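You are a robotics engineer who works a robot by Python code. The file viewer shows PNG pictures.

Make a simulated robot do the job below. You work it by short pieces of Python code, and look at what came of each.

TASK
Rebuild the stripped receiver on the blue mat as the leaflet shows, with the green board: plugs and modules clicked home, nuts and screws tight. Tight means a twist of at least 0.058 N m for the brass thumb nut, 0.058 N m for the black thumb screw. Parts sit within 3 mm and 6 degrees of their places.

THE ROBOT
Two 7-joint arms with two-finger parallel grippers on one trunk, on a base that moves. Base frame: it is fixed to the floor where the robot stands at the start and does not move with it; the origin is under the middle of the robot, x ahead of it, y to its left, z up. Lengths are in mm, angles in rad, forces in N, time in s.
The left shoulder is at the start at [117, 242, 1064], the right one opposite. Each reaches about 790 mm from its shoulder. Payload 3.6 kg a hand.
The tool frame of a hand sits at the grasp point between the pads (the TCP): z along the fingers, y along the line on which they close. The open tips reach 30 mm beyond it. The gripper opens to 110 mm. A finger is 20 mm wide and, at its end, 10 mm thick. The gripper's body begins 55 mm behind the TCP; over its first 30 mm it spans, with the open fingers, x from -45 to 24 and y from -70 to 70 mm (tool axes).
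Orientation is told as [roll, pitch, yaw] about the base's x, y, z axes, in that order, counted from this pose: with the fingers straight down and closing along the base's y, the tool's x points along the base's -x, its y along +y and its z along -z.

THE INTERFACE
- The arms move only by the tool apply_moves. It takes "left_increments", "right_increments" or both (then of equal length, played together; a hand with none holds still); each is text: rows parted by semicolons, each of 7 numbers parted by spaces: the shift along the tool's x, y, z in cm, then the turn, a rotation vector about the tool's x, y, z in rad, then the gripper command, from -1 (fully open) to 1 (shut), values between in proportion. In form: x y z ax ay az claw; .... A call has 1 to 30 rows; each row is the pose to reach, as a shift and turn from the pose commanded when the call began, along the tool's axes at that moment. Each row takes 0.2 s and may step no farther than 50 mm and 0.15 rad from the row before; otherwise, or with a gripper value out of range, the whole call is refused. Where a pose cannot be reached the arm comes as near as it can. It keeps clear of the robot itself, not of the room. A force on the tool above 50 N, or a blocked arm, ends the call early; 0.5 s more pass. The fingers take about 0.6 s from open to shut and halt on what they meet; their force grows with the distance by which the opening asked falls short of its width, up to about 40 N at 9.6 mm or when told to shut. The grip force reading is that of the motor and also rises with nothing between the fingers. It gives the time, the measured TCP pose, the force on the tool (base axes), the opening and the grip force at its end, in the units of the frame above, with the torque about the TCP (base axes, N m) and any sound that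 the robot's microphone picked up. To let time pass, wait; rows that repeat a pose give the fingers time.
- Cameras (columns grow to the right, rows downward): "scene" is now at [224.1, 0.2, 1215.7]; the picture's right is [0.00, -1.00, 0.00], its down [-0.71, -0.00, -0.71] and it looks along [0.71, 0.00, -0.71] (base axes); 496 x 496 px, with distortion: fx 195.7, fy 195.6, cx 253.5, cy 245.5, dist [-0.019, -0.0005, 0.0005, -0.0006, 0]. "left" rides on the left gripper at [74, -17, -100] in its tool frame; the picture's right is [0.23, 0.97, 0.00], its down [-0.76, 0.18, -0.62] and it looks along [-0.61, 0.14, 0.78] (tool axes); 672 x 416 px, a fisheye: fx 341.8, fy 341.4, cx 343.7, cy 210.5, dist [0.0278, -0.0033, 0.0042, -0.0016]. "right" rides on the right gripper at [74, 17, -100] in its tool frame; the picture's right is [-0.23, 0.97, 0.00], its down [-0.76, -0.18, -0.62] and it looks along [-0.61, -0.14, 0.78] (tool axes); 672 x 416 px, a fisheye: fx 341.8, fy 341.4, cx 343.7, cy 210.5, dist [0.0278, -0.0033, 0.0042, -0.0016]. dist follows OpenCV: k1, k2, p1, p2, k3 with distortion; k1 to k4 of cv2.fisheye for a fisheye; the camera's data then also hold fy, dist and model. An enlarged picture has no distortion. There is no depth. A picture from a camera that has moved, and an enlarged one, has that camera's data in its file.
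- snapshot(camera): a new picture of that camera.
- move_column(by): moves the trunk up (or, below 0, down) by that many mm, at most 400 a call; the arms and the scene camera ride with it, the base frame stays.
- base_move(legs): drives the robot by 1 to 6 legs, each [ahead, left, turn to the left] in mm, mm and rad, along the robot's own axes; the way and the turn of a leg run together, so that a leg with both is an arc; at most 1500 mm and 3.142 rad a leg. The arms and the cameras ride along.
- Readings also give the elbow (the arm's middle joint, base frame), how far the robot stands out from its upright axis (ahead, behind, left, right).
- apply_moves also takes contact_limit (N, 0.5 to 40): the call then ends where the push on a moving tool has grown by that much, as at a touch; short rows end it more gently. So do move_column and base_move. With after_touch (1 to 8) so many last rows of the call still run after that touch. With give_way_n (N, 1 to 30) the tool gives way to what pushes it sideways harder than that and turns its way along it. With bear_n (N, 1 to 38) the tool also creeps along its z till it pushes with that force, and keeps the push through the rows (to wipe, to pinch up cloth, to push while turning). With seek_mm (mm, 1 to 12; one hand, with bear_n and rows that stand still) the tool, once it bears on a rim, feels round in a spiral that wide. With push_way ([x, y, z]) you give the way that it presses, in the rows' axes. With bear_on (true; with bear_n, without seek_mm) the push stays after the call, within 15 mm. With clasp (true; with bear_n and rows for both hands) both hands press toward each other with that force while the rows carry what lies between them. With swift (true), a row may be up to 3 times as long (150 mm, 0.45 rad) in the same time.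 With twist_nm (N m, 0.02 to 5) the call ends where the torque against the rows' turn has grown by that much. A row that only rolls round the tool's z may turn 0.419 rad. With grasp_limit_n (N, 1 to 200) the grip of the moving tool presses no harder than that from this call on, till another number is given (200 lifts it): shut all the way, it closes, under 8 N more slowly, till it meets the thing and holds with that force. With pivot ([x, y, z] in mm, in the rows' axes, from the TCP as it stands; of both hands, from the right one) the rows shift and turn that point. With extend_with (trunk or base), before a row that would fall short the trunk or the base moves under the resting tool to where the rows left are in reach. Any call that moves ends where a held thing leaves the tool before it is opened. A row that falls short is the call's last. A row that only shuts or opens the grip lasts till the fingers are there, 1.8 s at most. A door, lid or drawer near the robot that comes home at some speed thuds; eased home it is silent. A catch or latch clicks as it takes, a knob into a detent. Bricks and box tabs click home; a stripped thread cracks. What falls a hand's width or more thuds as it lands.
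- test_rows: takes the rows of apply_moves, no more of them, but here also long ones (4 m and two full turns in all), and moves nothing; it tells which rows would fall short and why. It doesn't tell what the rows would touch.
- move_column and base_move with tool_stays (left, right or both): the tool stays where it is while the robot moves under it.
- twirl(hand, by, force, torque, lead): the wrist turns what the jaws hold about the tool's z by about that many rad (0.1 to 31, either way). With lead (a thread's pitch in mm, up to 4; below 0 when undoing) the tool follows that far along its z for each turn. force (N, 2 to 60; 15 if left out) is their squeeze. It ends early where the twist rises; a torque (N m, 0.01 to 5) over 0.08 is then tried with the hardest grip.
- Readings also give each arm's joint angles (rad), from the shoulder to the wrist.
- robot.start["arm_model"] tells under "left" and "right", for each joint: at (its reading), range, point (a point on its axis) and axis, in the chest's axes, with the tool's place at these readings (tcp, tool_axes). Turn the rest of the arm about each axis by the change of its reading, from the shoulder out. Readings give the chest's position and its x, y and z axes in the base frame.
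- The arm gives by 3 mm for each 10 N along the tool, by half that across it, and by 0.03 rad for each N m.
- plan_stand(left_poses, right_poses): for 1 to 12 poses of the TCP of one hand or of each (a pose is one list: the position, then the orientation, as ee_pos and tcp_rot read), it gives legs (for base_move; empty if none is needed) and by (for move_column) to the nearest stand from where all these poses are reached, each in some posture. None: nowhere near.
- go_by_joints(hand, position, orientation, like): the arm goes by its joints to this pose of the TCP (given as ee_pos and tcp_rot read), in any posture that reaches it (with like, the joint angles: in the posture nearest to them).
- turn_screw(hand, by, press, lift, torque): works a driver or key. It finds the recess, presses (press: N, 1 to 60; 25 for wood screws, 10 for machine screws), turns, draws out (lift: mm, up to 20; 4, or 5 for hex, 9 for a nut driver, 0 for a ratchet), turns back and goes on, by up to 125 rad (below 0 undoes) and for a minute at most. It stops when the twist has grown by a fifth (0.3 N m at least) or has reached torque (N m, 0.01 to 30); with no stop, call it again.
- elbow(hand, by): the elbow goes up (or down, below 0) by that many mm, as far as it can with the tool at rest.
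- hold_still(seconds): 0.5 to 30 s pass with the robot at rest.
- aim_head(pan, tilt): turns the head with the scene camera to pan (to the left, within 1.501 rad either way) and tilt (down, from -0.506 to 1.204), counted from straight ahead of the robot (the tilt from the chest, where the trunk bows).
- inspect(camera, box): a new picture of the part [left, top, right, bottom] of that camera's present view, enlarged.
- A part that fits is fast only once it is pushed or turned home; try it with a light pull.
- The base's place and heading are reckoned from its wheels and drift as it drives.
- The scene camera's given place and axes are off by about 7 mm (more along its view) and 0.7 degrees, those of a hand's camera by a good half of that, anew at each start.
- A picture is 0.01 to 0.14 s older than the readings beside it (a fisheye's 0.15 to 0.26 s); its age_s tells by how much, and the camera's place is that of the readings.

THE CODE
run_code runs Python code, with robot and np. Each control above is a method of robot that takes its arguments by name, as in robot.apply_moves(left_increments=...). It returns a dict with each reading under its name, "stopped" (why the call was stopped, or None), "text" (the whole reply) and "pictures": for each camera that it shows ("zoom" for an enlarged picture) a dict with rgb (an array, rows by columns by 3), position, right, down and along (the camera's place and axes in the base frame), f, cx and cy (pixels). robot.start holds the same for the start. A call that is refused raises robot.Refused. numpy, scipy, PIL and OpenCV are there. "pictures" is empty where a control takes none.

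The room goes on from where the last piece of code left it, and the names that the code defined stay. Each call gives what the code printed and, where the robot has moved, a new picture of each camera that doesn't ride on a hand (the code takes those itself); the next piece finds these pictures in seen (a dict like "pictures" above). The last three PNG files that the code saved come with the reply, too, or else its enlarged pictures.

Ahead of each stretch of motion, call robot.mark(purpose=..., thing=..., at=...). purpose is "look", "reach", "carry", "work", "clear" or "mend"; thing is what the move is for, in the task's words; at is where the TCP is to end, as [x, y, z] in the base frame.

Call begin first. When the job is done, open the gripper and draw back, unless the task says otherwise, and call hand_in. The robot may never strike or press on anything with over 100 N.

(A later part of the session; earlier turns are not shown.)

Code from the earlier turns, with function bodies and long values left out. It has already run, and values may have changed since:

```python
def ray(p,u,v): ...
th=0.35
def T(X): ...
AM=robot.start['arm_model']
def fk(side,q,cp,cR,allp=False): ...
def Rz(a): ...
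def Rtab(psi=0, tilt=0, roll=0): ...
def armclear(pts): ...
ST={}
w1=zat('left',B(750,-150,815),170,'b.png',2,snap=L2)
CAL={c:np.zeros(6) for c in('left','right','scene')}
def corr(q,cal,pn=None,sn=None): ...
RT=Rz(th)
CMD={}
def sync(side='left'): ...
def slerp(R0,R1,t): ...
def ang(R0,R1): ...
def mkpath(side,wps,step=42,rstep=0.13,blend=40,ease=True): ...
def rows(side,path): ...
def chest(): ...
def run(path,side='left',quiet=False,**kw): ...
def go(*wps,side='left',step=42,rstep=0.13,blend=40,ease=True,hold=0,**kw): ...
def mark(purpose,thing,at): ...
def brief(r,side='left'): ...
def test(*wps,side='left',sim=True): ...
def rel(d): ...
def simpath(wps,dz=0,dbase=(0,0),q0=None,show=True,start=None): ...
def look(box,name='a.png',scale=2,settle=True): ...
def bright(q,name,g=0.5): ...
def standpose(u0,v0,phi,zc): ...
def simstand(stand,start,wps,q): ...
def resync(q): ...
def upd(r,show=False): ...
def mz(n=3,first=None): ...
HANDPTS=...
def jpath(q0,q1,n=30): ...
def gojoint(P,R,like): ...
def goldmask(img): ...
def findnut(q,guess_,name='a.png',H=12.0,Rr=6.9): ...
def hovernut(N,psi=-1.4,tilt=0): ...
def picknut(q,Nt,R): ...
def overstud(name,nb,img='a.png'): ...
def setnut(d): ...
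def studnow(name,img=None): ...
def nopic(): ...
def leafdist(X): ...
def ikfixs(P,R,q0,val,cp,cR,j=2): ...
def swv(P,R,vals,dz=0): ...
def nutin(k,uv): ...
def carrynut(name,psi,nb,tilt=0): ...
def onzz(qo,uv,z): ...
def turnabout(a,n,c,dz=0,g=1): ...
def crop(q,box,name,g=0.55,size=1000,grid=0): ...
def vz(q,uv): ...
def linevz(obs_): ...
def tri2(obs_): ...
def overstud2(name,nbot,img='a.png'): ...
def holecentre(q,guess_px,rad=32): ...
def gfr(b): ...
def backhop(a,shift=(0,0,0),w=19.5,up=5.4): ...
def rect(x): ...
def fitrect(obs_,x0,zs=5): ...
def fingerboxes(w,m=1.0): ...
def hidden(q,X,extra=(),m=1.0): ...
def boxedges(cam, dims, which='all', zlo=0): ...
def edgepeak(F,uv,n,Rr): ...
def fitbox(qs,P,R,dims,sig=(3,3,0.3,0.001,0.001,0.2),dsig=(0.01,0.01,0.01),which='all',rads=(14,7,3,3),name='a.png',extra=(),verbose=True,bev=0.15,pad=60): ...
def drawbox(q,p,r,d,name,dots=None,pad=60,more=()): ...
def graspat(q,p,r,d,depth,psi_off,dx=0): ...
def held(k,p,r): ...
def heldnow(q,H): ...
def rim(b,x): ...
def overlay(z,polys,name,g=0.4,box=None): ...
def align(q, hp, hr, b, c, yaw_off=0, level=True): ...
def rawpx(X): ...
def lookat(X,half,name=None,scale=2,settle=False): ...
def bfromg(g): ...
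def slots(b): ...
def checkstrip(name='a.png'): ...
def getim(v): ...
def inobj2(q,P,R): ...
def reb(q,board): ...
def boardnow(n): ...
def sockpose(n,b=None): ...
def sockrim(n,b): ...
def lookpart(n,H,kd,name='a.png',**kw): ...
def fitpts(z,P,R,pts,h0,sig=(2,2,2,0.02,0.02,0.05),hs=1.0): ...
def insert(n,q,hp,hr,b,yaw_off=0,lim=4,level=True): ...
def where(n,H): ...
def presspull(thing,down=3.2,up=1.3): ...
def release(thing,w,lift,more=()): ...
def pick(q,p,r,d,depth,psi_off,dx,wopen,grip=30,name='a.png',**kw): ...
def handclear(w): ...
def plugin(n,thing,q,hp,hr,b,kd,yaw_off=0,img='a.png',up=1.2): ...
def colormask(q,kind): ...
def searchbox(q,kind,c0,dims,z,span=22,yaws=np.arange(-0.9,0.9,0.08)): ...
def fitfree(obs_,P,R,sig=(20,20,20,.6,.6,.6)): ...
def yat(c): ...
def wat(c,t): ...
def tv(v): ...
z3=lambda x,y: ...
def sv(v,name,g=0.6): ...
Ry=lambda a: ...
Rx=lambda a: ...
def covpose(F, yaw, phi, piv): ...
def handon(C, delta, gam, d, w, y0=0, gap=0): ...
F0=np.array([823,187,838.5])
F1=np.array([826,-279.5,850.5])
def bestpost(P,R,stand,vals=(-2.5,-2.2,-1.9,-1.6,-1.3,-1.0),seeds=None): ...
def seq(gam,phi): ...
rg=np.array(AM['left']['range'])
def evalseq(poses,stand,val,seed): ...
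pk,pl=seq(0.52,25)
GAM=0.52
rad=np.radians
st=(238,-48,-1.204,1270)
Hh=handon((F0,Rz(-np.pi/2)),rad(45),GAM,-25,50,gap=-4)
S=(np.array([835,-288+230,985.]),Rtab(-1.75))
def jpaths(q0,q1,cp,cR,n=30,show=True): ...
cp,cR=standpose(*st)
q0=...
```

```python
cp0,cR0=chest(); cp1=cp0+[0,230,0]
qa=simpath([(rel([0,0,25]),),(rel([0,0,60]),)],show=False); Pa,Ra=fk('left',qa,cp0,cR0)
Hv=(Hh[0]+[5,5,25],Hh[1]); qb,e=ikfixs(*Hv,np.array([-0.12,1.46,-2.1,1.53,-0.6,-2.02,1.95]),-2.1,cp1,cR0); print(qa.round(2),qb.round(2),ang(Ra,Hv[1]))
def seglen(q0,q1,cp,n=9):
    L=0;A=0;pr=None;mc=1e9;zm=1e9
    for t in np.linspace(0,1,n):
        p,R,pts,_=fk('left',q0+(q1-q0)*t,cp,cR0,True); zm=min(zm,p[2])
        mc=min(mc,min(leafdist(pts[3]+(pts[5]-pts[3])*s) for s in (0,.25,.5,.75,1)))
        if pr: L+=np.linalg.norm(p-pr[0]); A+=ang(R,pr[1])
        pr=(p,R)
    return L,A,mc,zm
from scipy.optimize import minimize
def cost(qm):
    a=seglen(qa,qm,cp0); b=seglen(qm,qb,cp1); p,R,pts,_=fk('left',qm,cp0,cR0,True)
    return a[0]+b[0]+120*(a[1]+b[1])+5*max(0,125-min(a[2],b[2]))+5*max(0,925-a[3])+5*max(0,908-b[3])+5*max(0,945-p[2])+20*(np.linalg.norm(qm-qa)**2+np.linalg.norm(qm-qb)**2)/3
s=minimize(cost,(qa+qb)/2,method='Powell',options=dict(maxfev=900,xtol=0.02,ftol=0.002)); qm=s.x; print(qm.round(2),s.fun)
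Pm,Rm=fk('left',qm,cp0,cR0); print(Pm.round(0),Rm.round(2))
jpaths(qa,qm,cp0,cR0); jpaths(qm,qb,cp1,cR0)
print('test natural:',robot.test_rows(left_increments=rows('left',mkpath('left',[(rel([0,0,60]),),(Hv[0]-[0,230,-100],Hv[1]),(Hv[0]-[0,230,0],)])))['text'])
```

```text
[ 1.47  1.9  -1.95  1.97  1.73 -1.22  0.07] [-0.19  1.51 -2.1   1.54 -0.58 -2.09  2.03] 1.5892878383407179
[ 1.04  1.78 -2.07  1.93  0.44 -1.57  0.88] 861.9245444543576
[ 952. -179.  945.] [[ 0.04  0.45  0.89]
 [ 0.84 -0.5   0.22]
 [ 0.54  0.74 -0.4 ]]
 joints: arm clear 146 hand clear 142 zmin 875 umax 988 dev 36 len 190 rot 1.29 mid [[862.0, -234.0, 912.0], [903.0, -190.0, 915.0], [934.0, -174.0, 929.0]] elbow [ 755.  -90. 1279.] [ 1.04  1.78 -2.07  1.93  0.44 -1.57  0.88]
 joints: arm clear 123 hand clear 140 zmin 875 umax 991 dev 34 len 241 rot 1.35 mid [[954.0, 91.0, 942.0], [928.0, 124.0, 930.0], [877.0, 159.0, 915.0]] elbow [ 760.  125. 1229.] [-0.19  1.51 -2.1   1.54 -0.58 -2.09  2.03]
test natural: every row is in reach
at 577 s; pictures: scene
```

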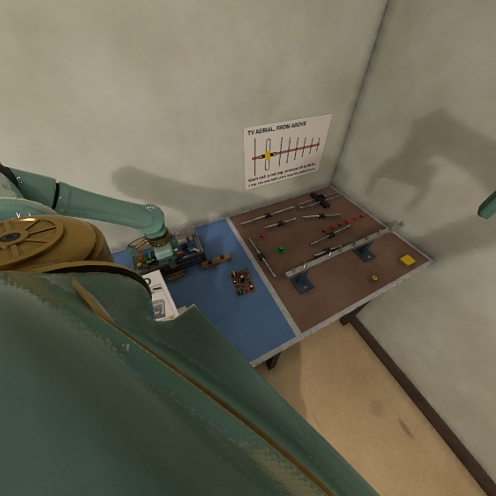

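```python
qm2,e=ikfixs(Pm+[-8,0,25],Rm,qm,-2.07,cp0,cR0); Pm2,Rm2=fk('left',qm2,cp0,cR0)
qa=simpath([(rel([0,0,25]),),(rel([0,0,70]),)],show=False); jpaths(qa,qm2,cp0,cR0); jpaths(qm2,qb,cp1,cR0)
mark('clear','receiver front panel',rel([0,0,70]))
go((rel([1,0,0]),None,22),ease=False,hold=1,quiet=True)
go((rel([0,0,25]),),(rel([0,0,70]),None,50),blend=10)
kc=look([128,0,544,416],'a.png',scale=1.5,settle=False); bright(kc,'a.png',0.6)
mark('reach','cover',Hv[0])
r=gojoint(Pm2,Rm2,qm2)
km=look([128,0,544,416],'b.png',scale=1.5); bright(km,'b.png',0.6)
```

```text
joints: arm clear 139 hand clear 140 zmin 888 umax 980 dev 38 len 189 rot 1.27 mid [[860.0, -235.0, 925.0], [899.0, -192.0, 931.0], [927.0, -176.0, 948.0]] elbow [ 741.  -68. 1290.] [ 1.12  1.88 -2.07  2.02  0.45 -1.59  0.79]
 joints: arm clear 122 hand clear 140 zmin 876 umax 987 dev 37 len 246 rot 1.39 mid [[952.0, 89.0, 965.0], [930.0, 119.0, 947.0], [880.0, 154.0, 923.0]] elbow [ 760.  125. 1229.] [-0.19  1.51 -2.1   1.54 -0.58 -2.09  2.03]
t 579.2 stop: None | P [828.2, -286.7, 938.2] rpy [-0.002, -0.003, -1.57] F [0.2, 0.2, -0.5] M [-0.01, 0.05, 0.02] w 50.5 gf 0.0
   q [1.5, 1.92, -1.96, 1.98, 1.74, -1.25, 0.07] elbow [ 734.  -53. 1273.] cmd [ 829.  -287.9  938.4]
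t 581.2 stop: None | P [945.1, -180.2, 967.8] rpy [1.074, 0.571, -1.625] F [-0.4, 0.5, 0.2] M [-0.01, 0.04, 0.0] w 50.5 gf 0.2
   q [1.1, 1.86, -2.07, 2.01, 0.45, -1.59, 0.82] elbow [ 744.  -69. 1292.] cmd [ 944.3 -179.3  970. ]
at 582 s; pictures: scene, a.png, b.png
```

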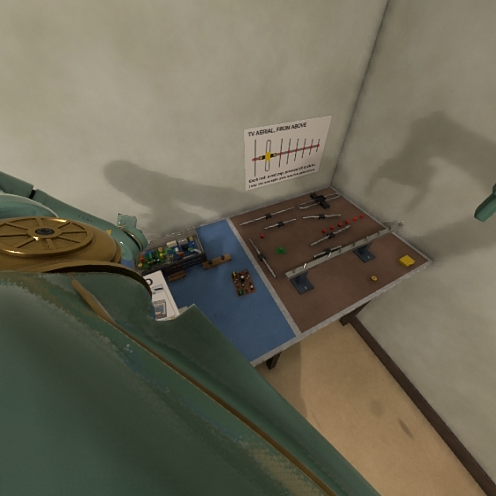

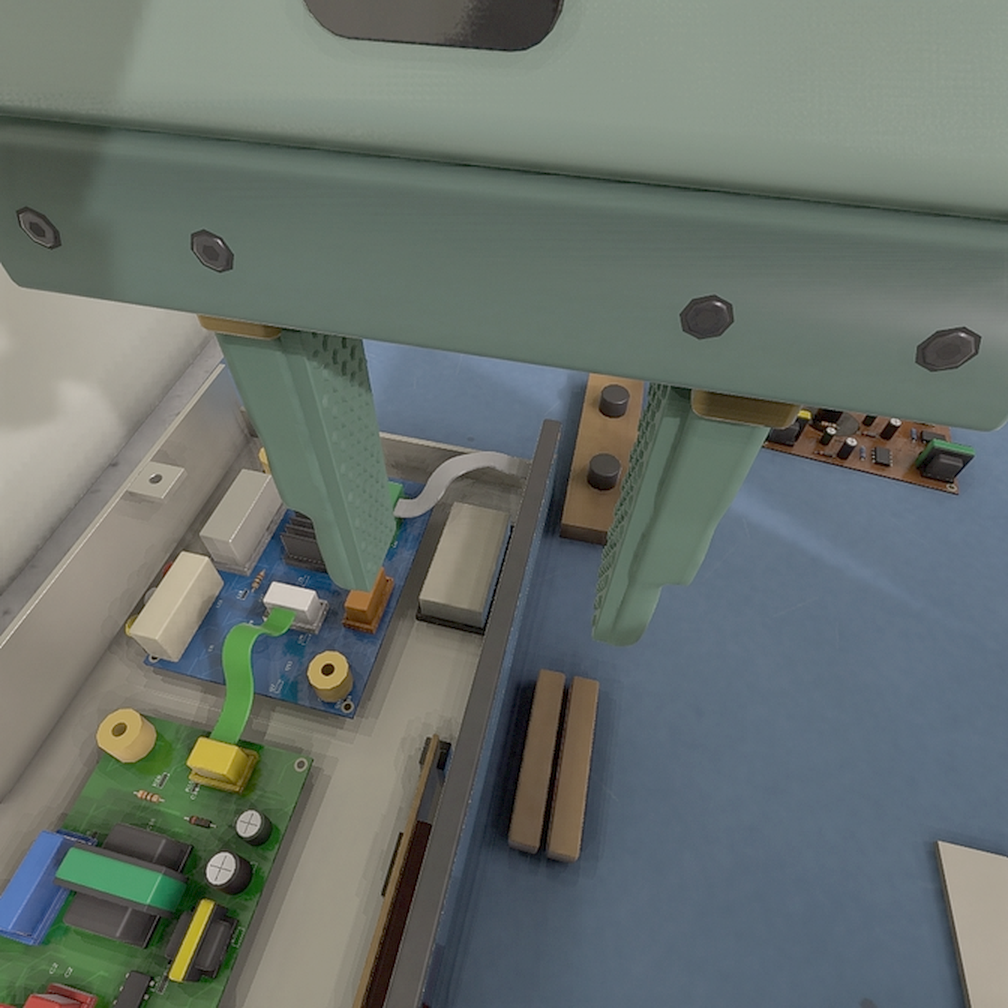

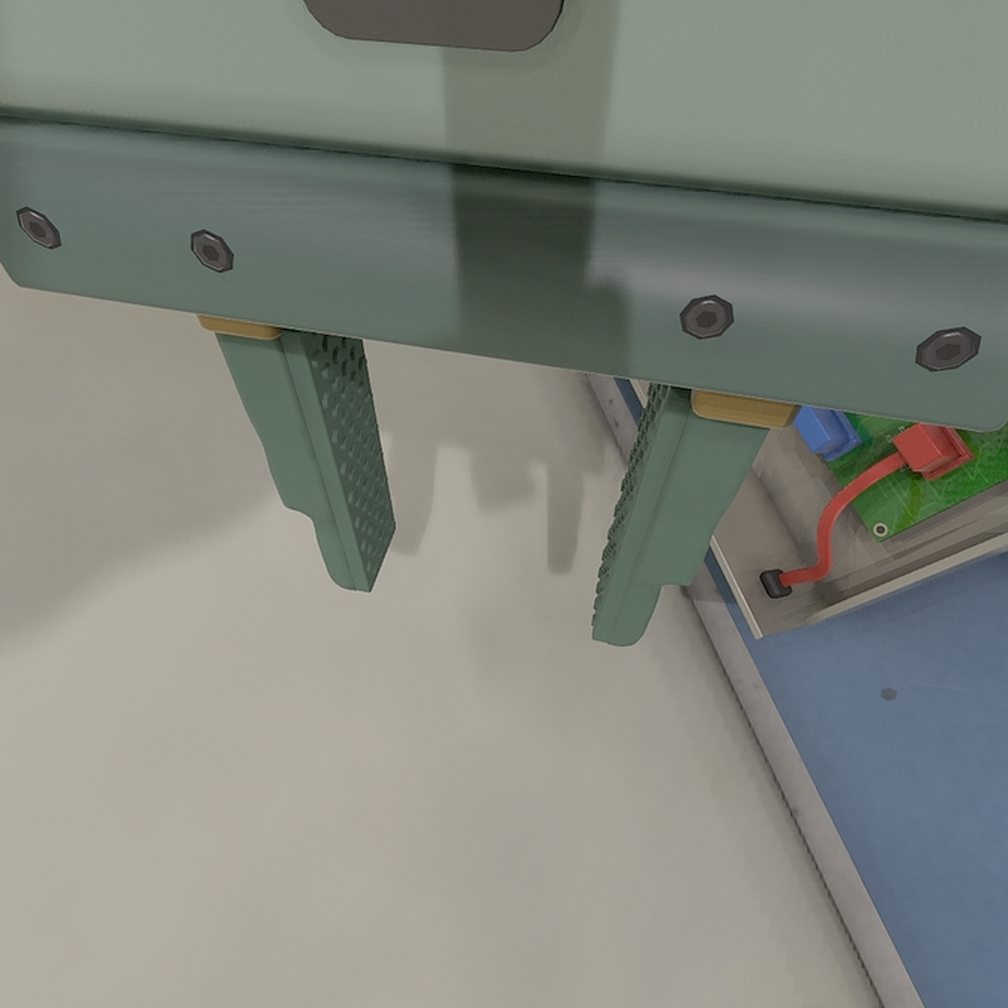

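```python
hd=ST['robot x, y, heading'][2]-th
r=upd(robot.base_move(legs=[[float(230*np.sin(hd)),float(230*np.cos(hd)),0.0]])); sync(); brief(r)
print(ST['robot x, y, heading'],T([*ST['robot x, y, heading'][:2],0]),chest()[0])
kn=look([128,0,544,416],'b.png',scale=1.5); bright(kn,'b.png',0.6)
kn2=look([0,0,416,416],'c.png',scale=1.5,settle=False); bright(kn2,'c.png',0.6)
```

```text
t 584.3 stop: None | P [945.5, 51.4, 969.8] rpy [1.071, 0.574, -1.622] F [0.0, -0.5, 0.5] M [0.01, -0.0, 0.0] w 50.5 gf 0.0
   q [1.1, 1.86, -2.07, 2.01, 0.45, -1.6, 0.82] elbow [ 744.  160. 1294.] cmd [945.5  51.4 969.8]
[239.0, 32.9, -0.857] [235.79 -51.05   0.  ] [ 248.83  -77.74 1272.4 ]
at 585 s; pictures: scene, b.png, c.png
```

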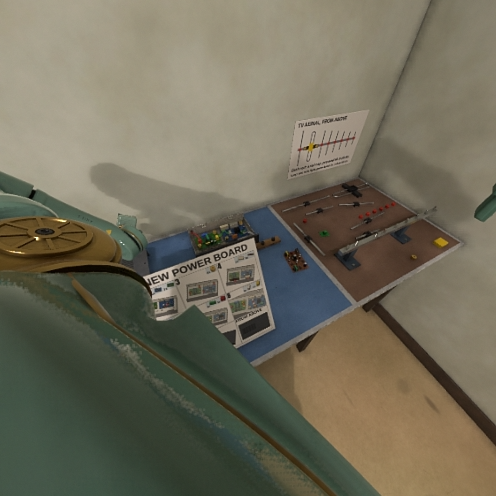

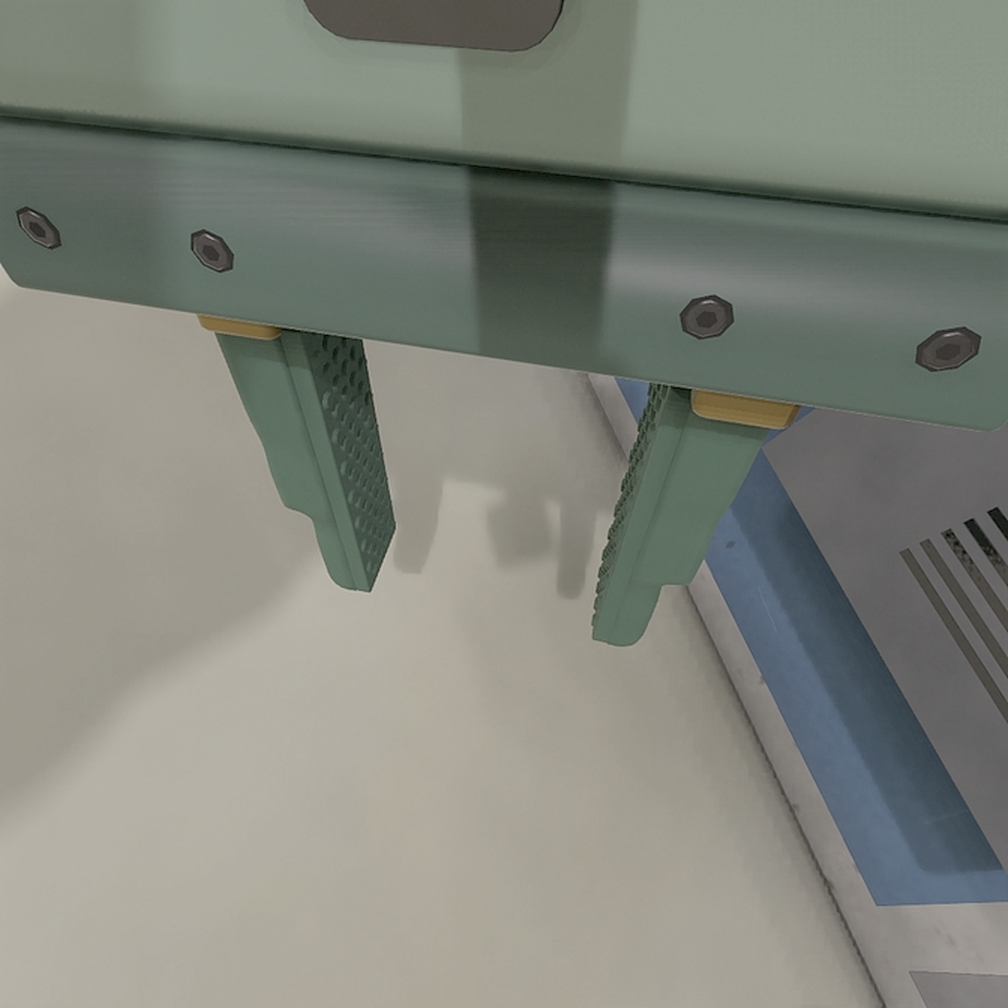

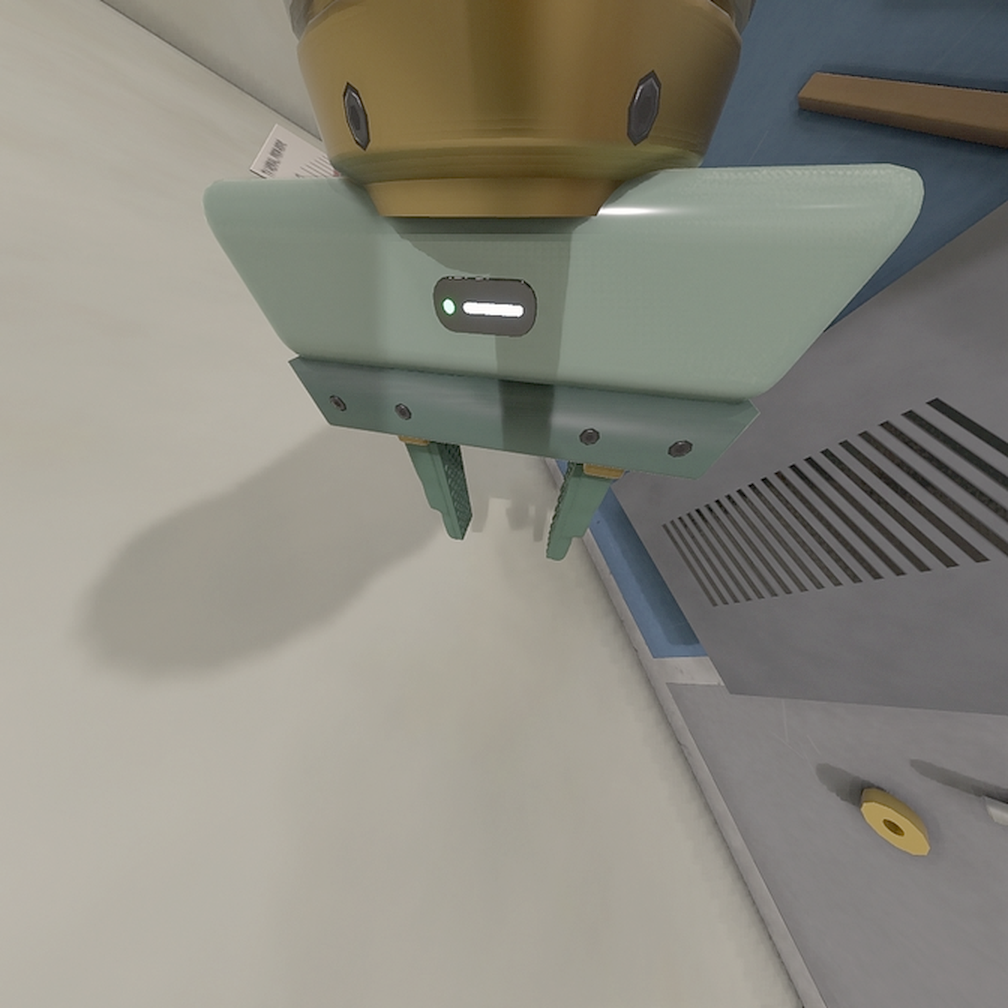

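```python
for z in (839,841): print(z,'corner',onzz(kn2,(730,693),z),'front edge',onzz(kn2,(1005,714),z),'back edge',onzz(kn2,(828,332),z),onzz(kn2,(1005,203),z))
print('table edge',onzz(kn2,(803,1005),800.2),onzz(kn2,(665,710),800.2))
cp1,cR1=chest(); Hv=(Hh[0]+[5,5,30],Hh[1]); qb,e=ikfixs(*Hv,qb,-2.1,cp1,cR1); jpaths(np.array(ST['left_joint angles']),qb,cp1,cR1); print(Hv[0])
```

```text
839 corner [958.84 186.89 839.  ] front edge [871.4  187.54 839.  ] back edge [820.88  28.23 839.  ] [776.87  27.43 839.  ]
841 corner [957.77 186.05 841.  ] front edge [871.2  186.69 841.  ] back edge [821.19  28.96 841.  ] [777.61  28.17 841.  ]
table edge [1044.43  379.03  800.2 ] [1042.51  220.8   800.2 ]
 joints: arm clear 122 hand clear 138 zmin 881 umax 987 dev 36 len 244 rot 1.38 mid [[951.0, 88.0, 965.0], [929.0, 119.0, 948.0], [878.0, 155.0, 926.0]] elbow [ 762.  127. 1235.] [-0.19  1.52 -2.1   1.56 -0.59 -2.09  2.01]
[800.67 210.9  917.1 ]
at 585 s; pictures: none, as the robot has not moved
```

```python
mark('reach','cover',Hv[0])
r=gojoint(*Hv,qb)
c1_=look([128,0,544,416],'a.png',scale=1.5); bright(c1_,'a.png',0.6); resync(c1_)
c2_=look([0,0,416,416],'b.png',scale=1.5,settle=False); bright(c2_,'b.png',0.6)
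c3_=look([256,0,672,416],'c.png',scale=1.5,settle=False); bright(c3_,'c.png',0.6)
```

```text
t 587.5 stop: None | P [800.9, 211.3, 916.4] rpy [0.857, 0.356, -2.754] F [0.4, 1.1, -0.4] M [0.01, 0.02, -0.05] w 50.5 gf 0.1
   q [-0.07, 1.51, -2.23, 1.55, -0.57, -2.1, 2.03] elbow [ 758.  126. 1233.] cmd [800.7 210.9 917.1]
at 588 s; pictures: scene, a.png, b.png, c.png
```

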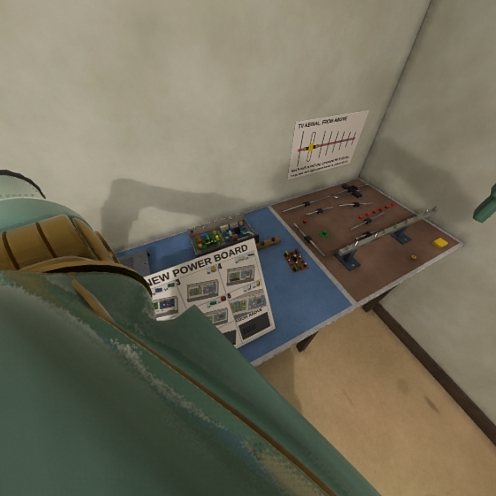

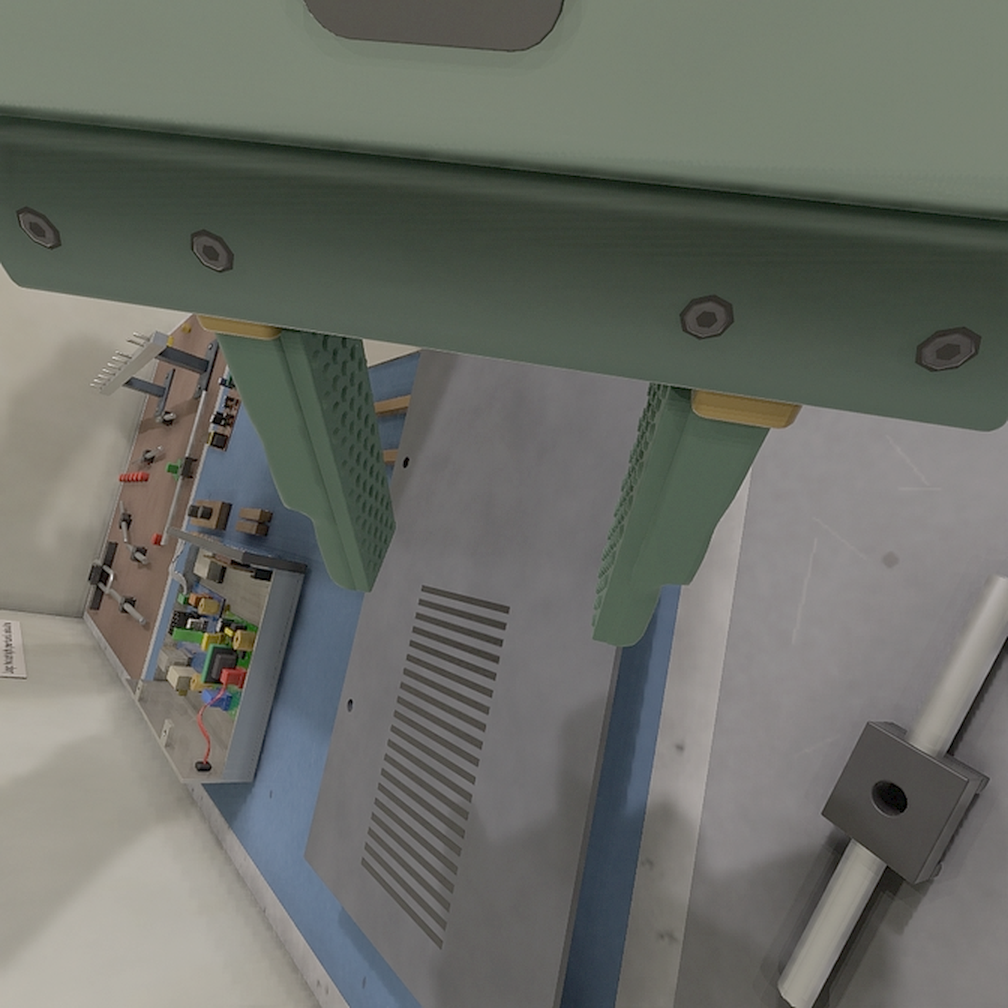

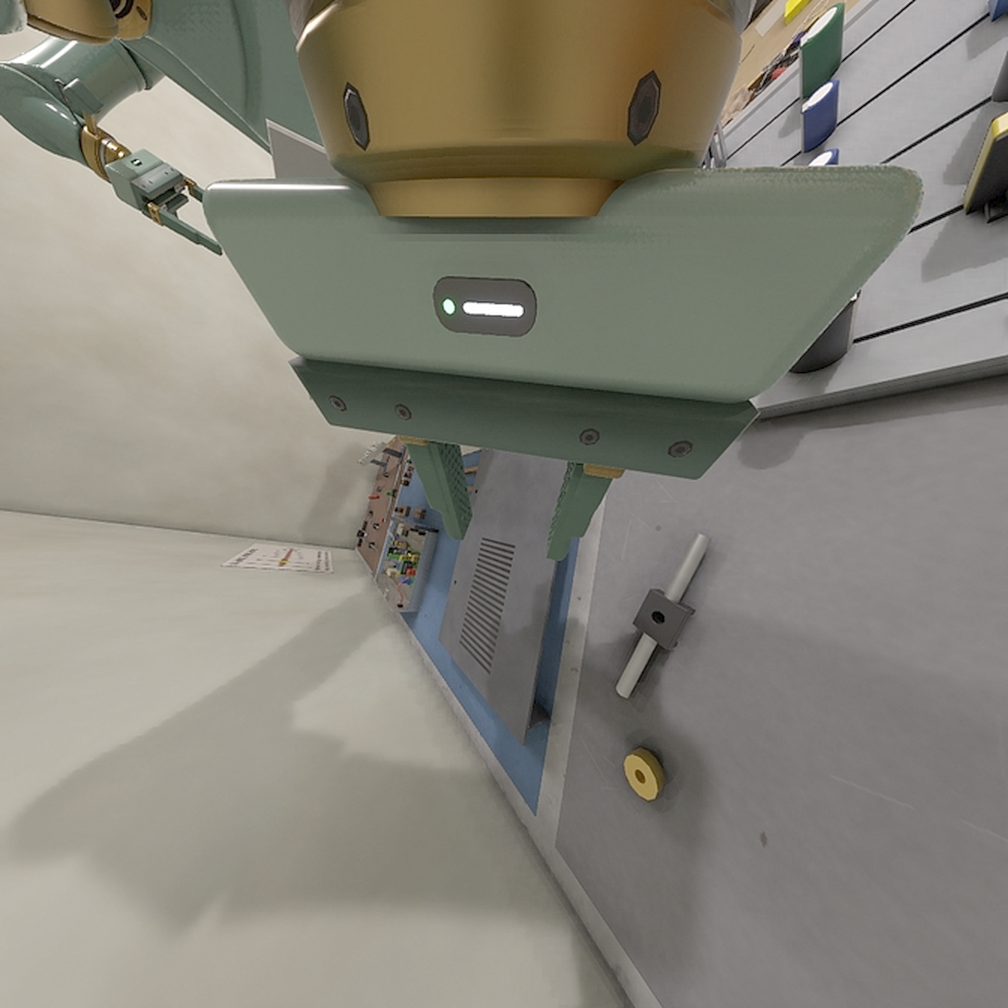

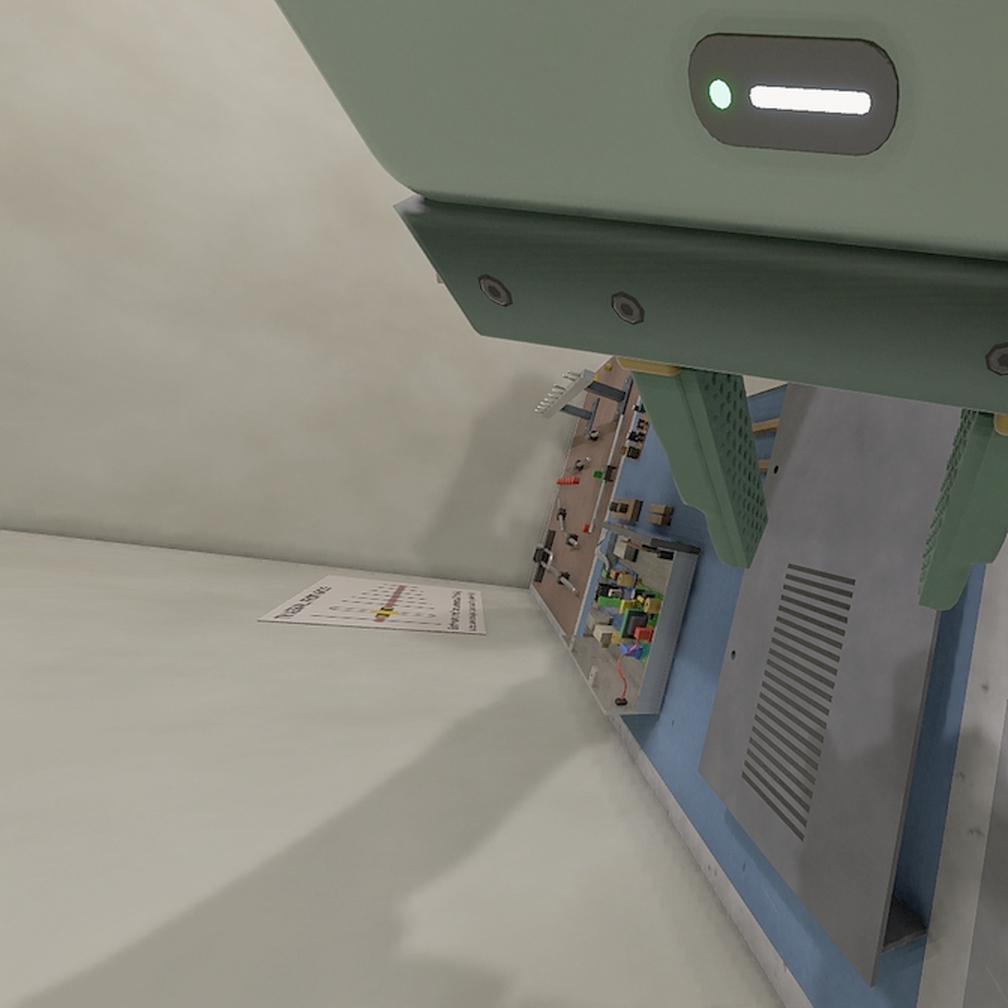

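```python
c4_=lookat([957,186,825],34,'a.png',scale=1.5); bright(c4_,'a.png',0.55)
c5_=lookat([835,186,838],40,'b.png',scale=1.5); bright(c5_,'b.png',0.6)
print('corner',tri2([(kn2,(730,693)),(c3_,(872,986))]))
print('vent',tri2([(kn2,(711,606)),(c1_,(441,949))]),tri2([(kn,(901,551)),(c1_,(360,862))]))
print('holes',[onzz(c1_,p,840.5).round(1) for p in [(350,705),(405,462)]],'back corner',onzz(c1_,(304,857),840.5))
t1_=tv(corr(w1,CAL['left']))
print('clamp hole',tri2([(t1_,(69,1280)),(c1_,(889,797))]),'rod end',tri2([(kn2,(990,805)),(c2_,(623,692))]))
print('rod other end',onzz(c2_,(703,537),812))
```

```text
corner (array([958.55, 186.74, 839.17]), [0.18, 0.18])
vent (array([938.33, 136.33, 840.38]), [0.55, 0.55]) (array([936.67,  76.69, 840.93]), [0.09, 0.09])
holes [array([883.1,  38.4, 840.5]), array([762.8,  38.2, 840.5])] back corner [956.92  27.65 840.5 ]
clamp hole (array([843.9 , 253.98, 816.58]), [0.07, 0.07]) rod end (array([899.01, 236.13, 808.15]), [0.52, 0.52])
rod other end [790.91 271.59 812.  ]
at 588 s; pictures: a.png, b.png
```

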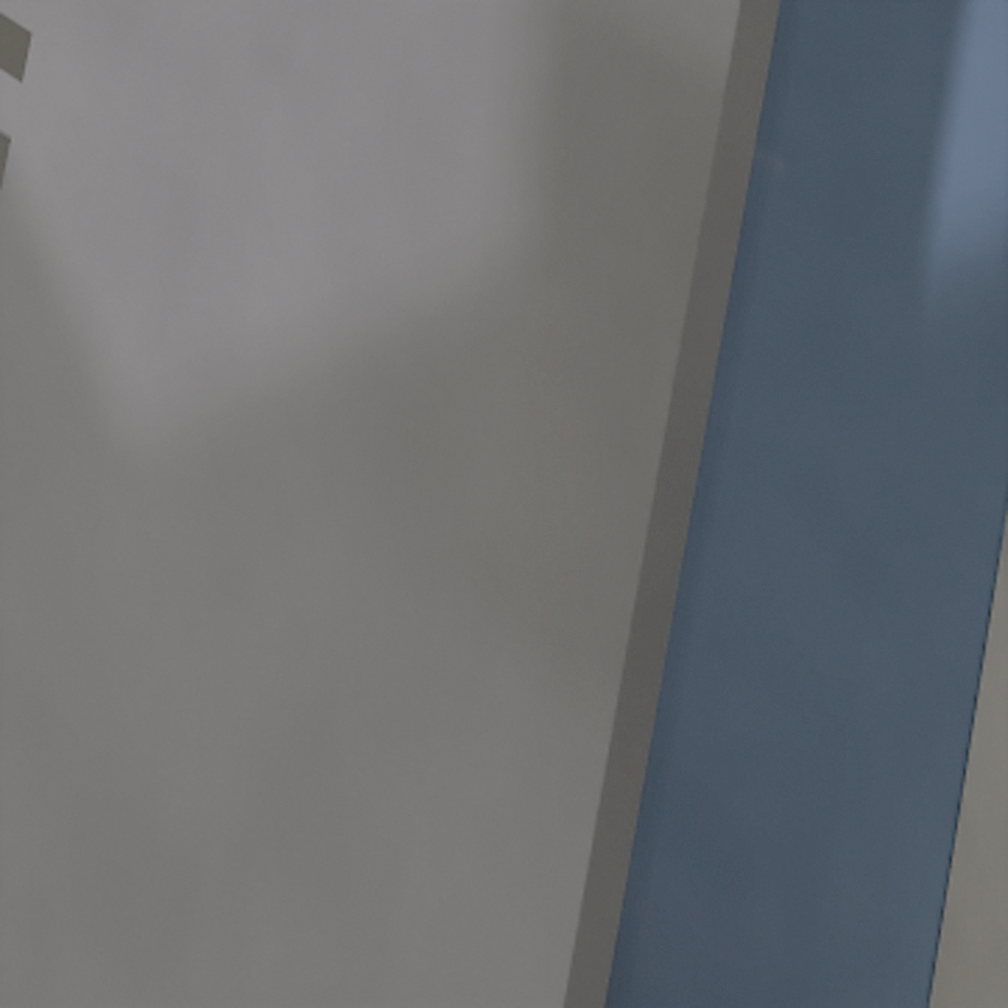

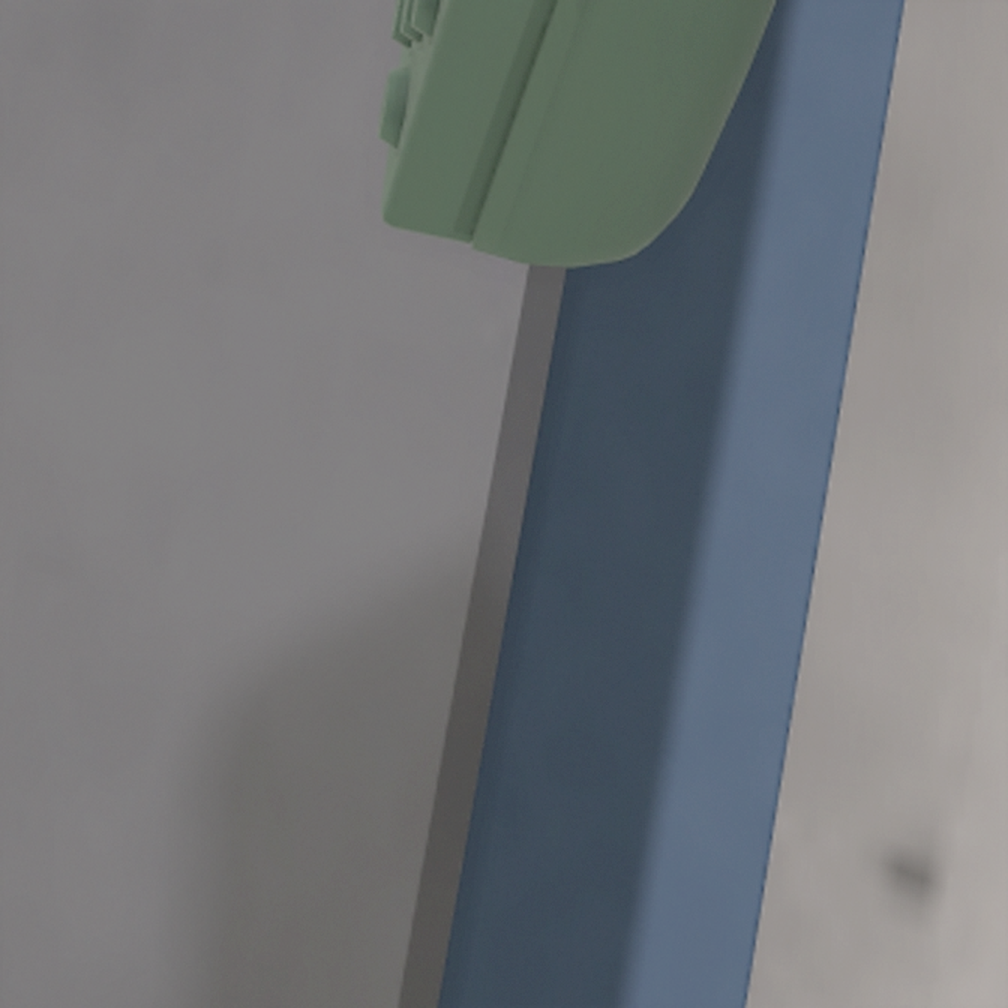

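```python
a=onzz(c5_,(480,560),840.3); o,dd=ray(c5_,521,560); b=o+dd*(a[1]-o[1])/dd[1]; print('edge top',a,'bottom',b)
a2=onzz(c4_,(655,500),840.3); o,dd=ray(c4_,697,500); b2=o+dd*(a2[1]-o[1])/dd[1]; print(a2,b2)
F0=np.array([823,186.7,838.0]); YAW0=-np.pi/2; PIV=(159,0,-37.3); DD=35; Y0=-8; PHI=rad(27); D0=rad(38)
Cp=lambda ph:covpose(F0,YAW0,ph,PIV)
pre=handon(Cp(0),D0,GAM,-14,46,Y0,-3.5); ins=handon(Cp(0),D0,GAM,DD,46,Y0,-3.5)
def scoop(n=10):
    out=[]
    for t in np.linspace(0,1,n+1)[1:]:
        s=t*t*(3-2*t)*0.6+0.4*t; ph=PHI*s; de=D0*(1-s); w=46+(13-46)*s
        P,R=handon(Cp(ph),de,GAM,DD,w,Y0,-3.5*max(0,1-4*s)-5.3*s**4); out.append((P,R,w))
    return out
sc=scoop()
for P,R,w in [(*pre,46),(*ins,46)]+sc: print(P.round(1),round(w),'low',round((P+HANDPTS[4:]@R.T)[:,2].min()))
test((*pre,46),(ins[0],),*sc,(sc[-1][0]+[0,0,80],))
```

```text
edge top [839.06 187.5  840.3 ] bottom [838.88 187.5  837.2 ]
[884.3  187.13 840.3 ] [884.57 187.13 837.22]
[793.1 204.8 876.9] 46 low 850
[817.5 171.3 850.7] 46 low 824
[817.5 170.4 855. ] 44 low 827
[817.5 169.  861.4] 41 low 833
[817.5 166.8 869.3] 38 low 839
[817.5 164.8 876.6] 34 low 845
[817.5 162.2 883.9] 30 low 851
[817.5 159.1 890.7] 25 low 856
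[817.5 155.7 896.4] 21 low 861
[817.5 152.6 900.7] 18 low 864
[817.5 149.9 903.6] 15 low 866
[817.5 148.  905.2] 13 low 867
test: every row is in reach
 sim: err 0.0 q [-0.02, 1.68, -2.14, 1.69, -0.6, -2.31, 2.27] elbow [ 767.  119. 1286.] d 443 leaflet clearance 125
at 588 s; pictures: scene
```

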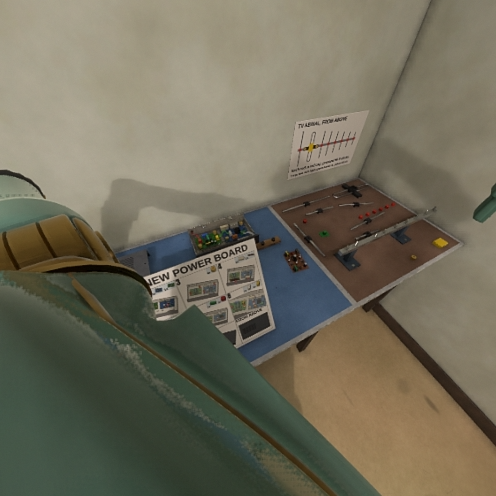

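```python
F0=np.array([823,187.1,837.3]); PIV=(159,0,-36.6)
pre=handon(Cp(0),D0,GAM,-12,46,Y0,-3.2); ins=handon(Cp(0),D0,GAM,DD,46,Y0,-3.2)
print(CMD['left'][0],c1_['pose'][0],c1_['meas'][0])
mark('reach','cover',ins[0])
r=go((*pre,46),step=20)
r=go((ins[0],),step=6,contact_limit=4)
c6_=look([128,0,544,416],'a.png',scale=1.5); bright(c6_,'a.png',0.6)
print(c6_['pose'][0],c6_['meas'][0],ins[0],ang(c6_['pose'][1],ins[1]))
f0=upd(robot.hold_still(seconds=1.0)); print(f0['left_mean force'],f0['left_torque'])
```

```text
[799.71 211.25 916.5 ] [798.43 211.26 916.69] [801.   211.25 916.3 ]
t 589.3 stop: None | P [795.3, 202.8, 876.4] rpy [0.977, 0.314, -2.719] F [0.1, 0.3, 0.1] M [-0.0, 0.02, -0.02] w 46.5 gf 0.1
   q [-0.2, 1.34, -2.08, 1.37, -0.46, -2.2, 2.16] elbow [ 743.  137. 1186.] cmd [794.1 203.6 875.3]
t 591.7 stop: None | P [818.1, 171.1, 850.8] rpy [0.977, 0.315, -2.721] F [-0.1, 0.8, -0.4] M [0.01, 0.02, 0.01] w 46.5 gf 0.0
   q [-0.07, 1.34, -2.09, 1.33, -0.57, -2.0, 2.05] elbow [ 748.  128. 1184.] cmd [817.5 171.5 850.2]
[817.76 172.61 849.76] [817.93 171.   850.9 ] [817.48 171.49 850.23] 0.006154097585041133
[-0.1, 0.03, 0.15] [0.04, 0.01, -0.04]
at 593 s; pictures: scene, a.png
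```

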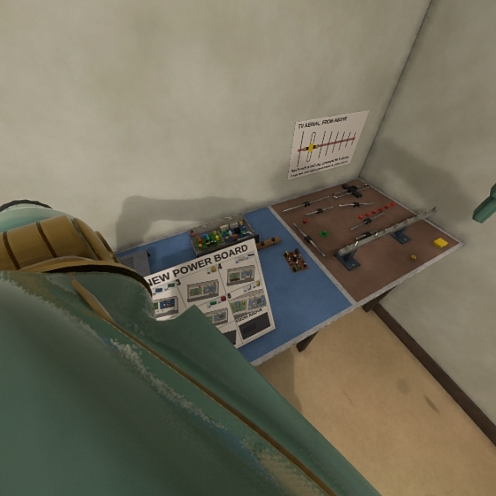

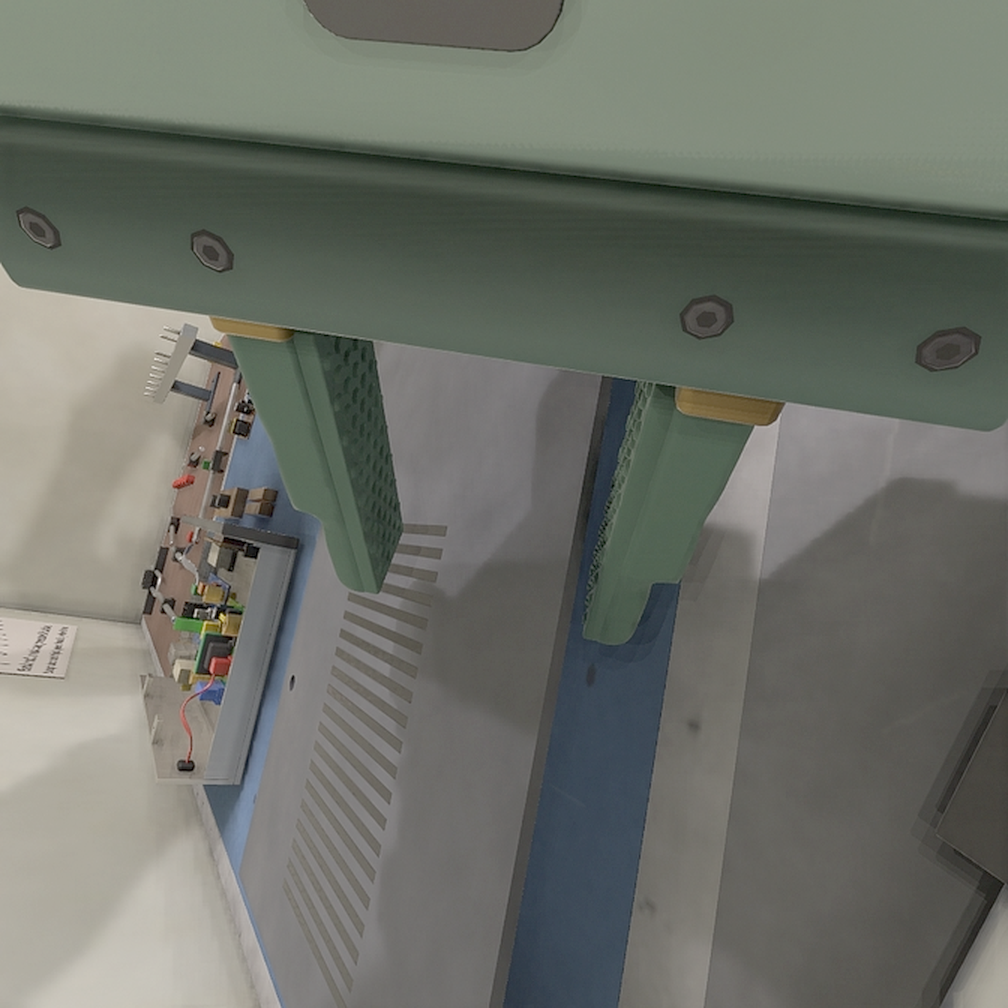

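```python
sc=scoop(12)
mark('reach','cover',sc[-1][0])
r=run(sc+[sc[-1]])
c7_=look([128,0,544,416],'a.png',scale=1.5); bright(c7_,'a.png',0.6); print(ST['left_mean force'],ST['left_torque'])
```

```text
t 595.8 stop: None | P [816.8, 147.8, 905.3] rpy [1.149, 0.229, -2.673] F [-1.0, 0.9, -0.2] M [0.02, -0.02, -0.03] w 12.6 gf 0.6
   q [-0.13, 1.45, -2.0, 1.46, -0.54, -2.23, 2.24] elbow [ 760.  127. 1214.] cmd [817.5 148.7 904.6]
[-0.61, 0.4, -0.96] [-0.02, 0.01, 0.03]
at 596 s; pictures: scene, a.png
```

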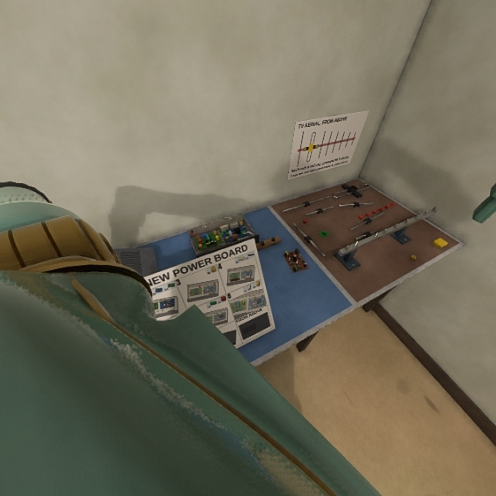

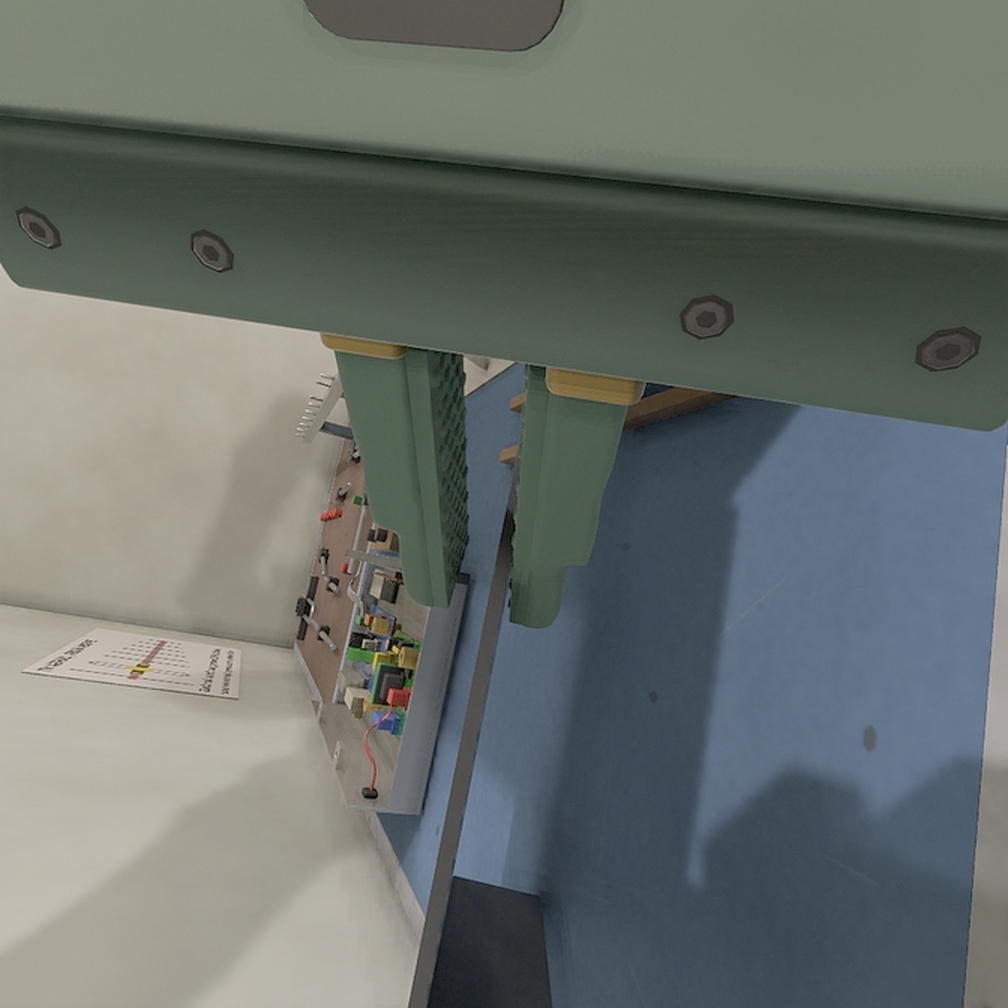

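```python
r=go((None,None,0),grasp_limit_n=200,ease=False,hold=1)
mark('carry','cover',[840,-277,917])
r=go((rel([0,0,85]),),step=18)
c8_=look([128,0,544,416],'a.png',scale=1.5); bright(c8_,'a.png',0.6); print(RT.T@np.array(ST['left_mean force']),RT.T@np.array(ST['left_torque']))
c9_=look([0,0,416,416],'b.png',scale=1.5,settle=False); bright(c9_,'b.png',0.5)
```

```text
t 597.1 stop: None | P [818.1, 147.7, 906.0] rpy [1.168, 0.225, -2.668] F [-0.1, -0.5, 1.5] M [-0.51, 0.04, -0.01] w 2.5 gf 40.6
   q [-0.14, 1.44, -1.99, 1.45, -0.52, -2.26, 2.27] elbow [ 758.  128. 1212.] cmd [817.5 148.7 904.6]
t 598.7 stop: None | P [819.1, 148.1, 989.4] rpy [1.149, 0.232, -2.676] F [1.0, -0.7, -3.0] M [0.22, -0.01, 0.0] w 2.5 gf 39.9
   q [-0.18, 1.69, -2.01, 1.7, -0.57, -2.34, 2.29] elbow [ 769.  112. 1287.] cmd [817.5 148.7 989.6]
[ 0.09 -0.2  -2.84] [ 0.17  0.06 -0.02]
at 599 s; pictures: scene, a.png, b.png
```

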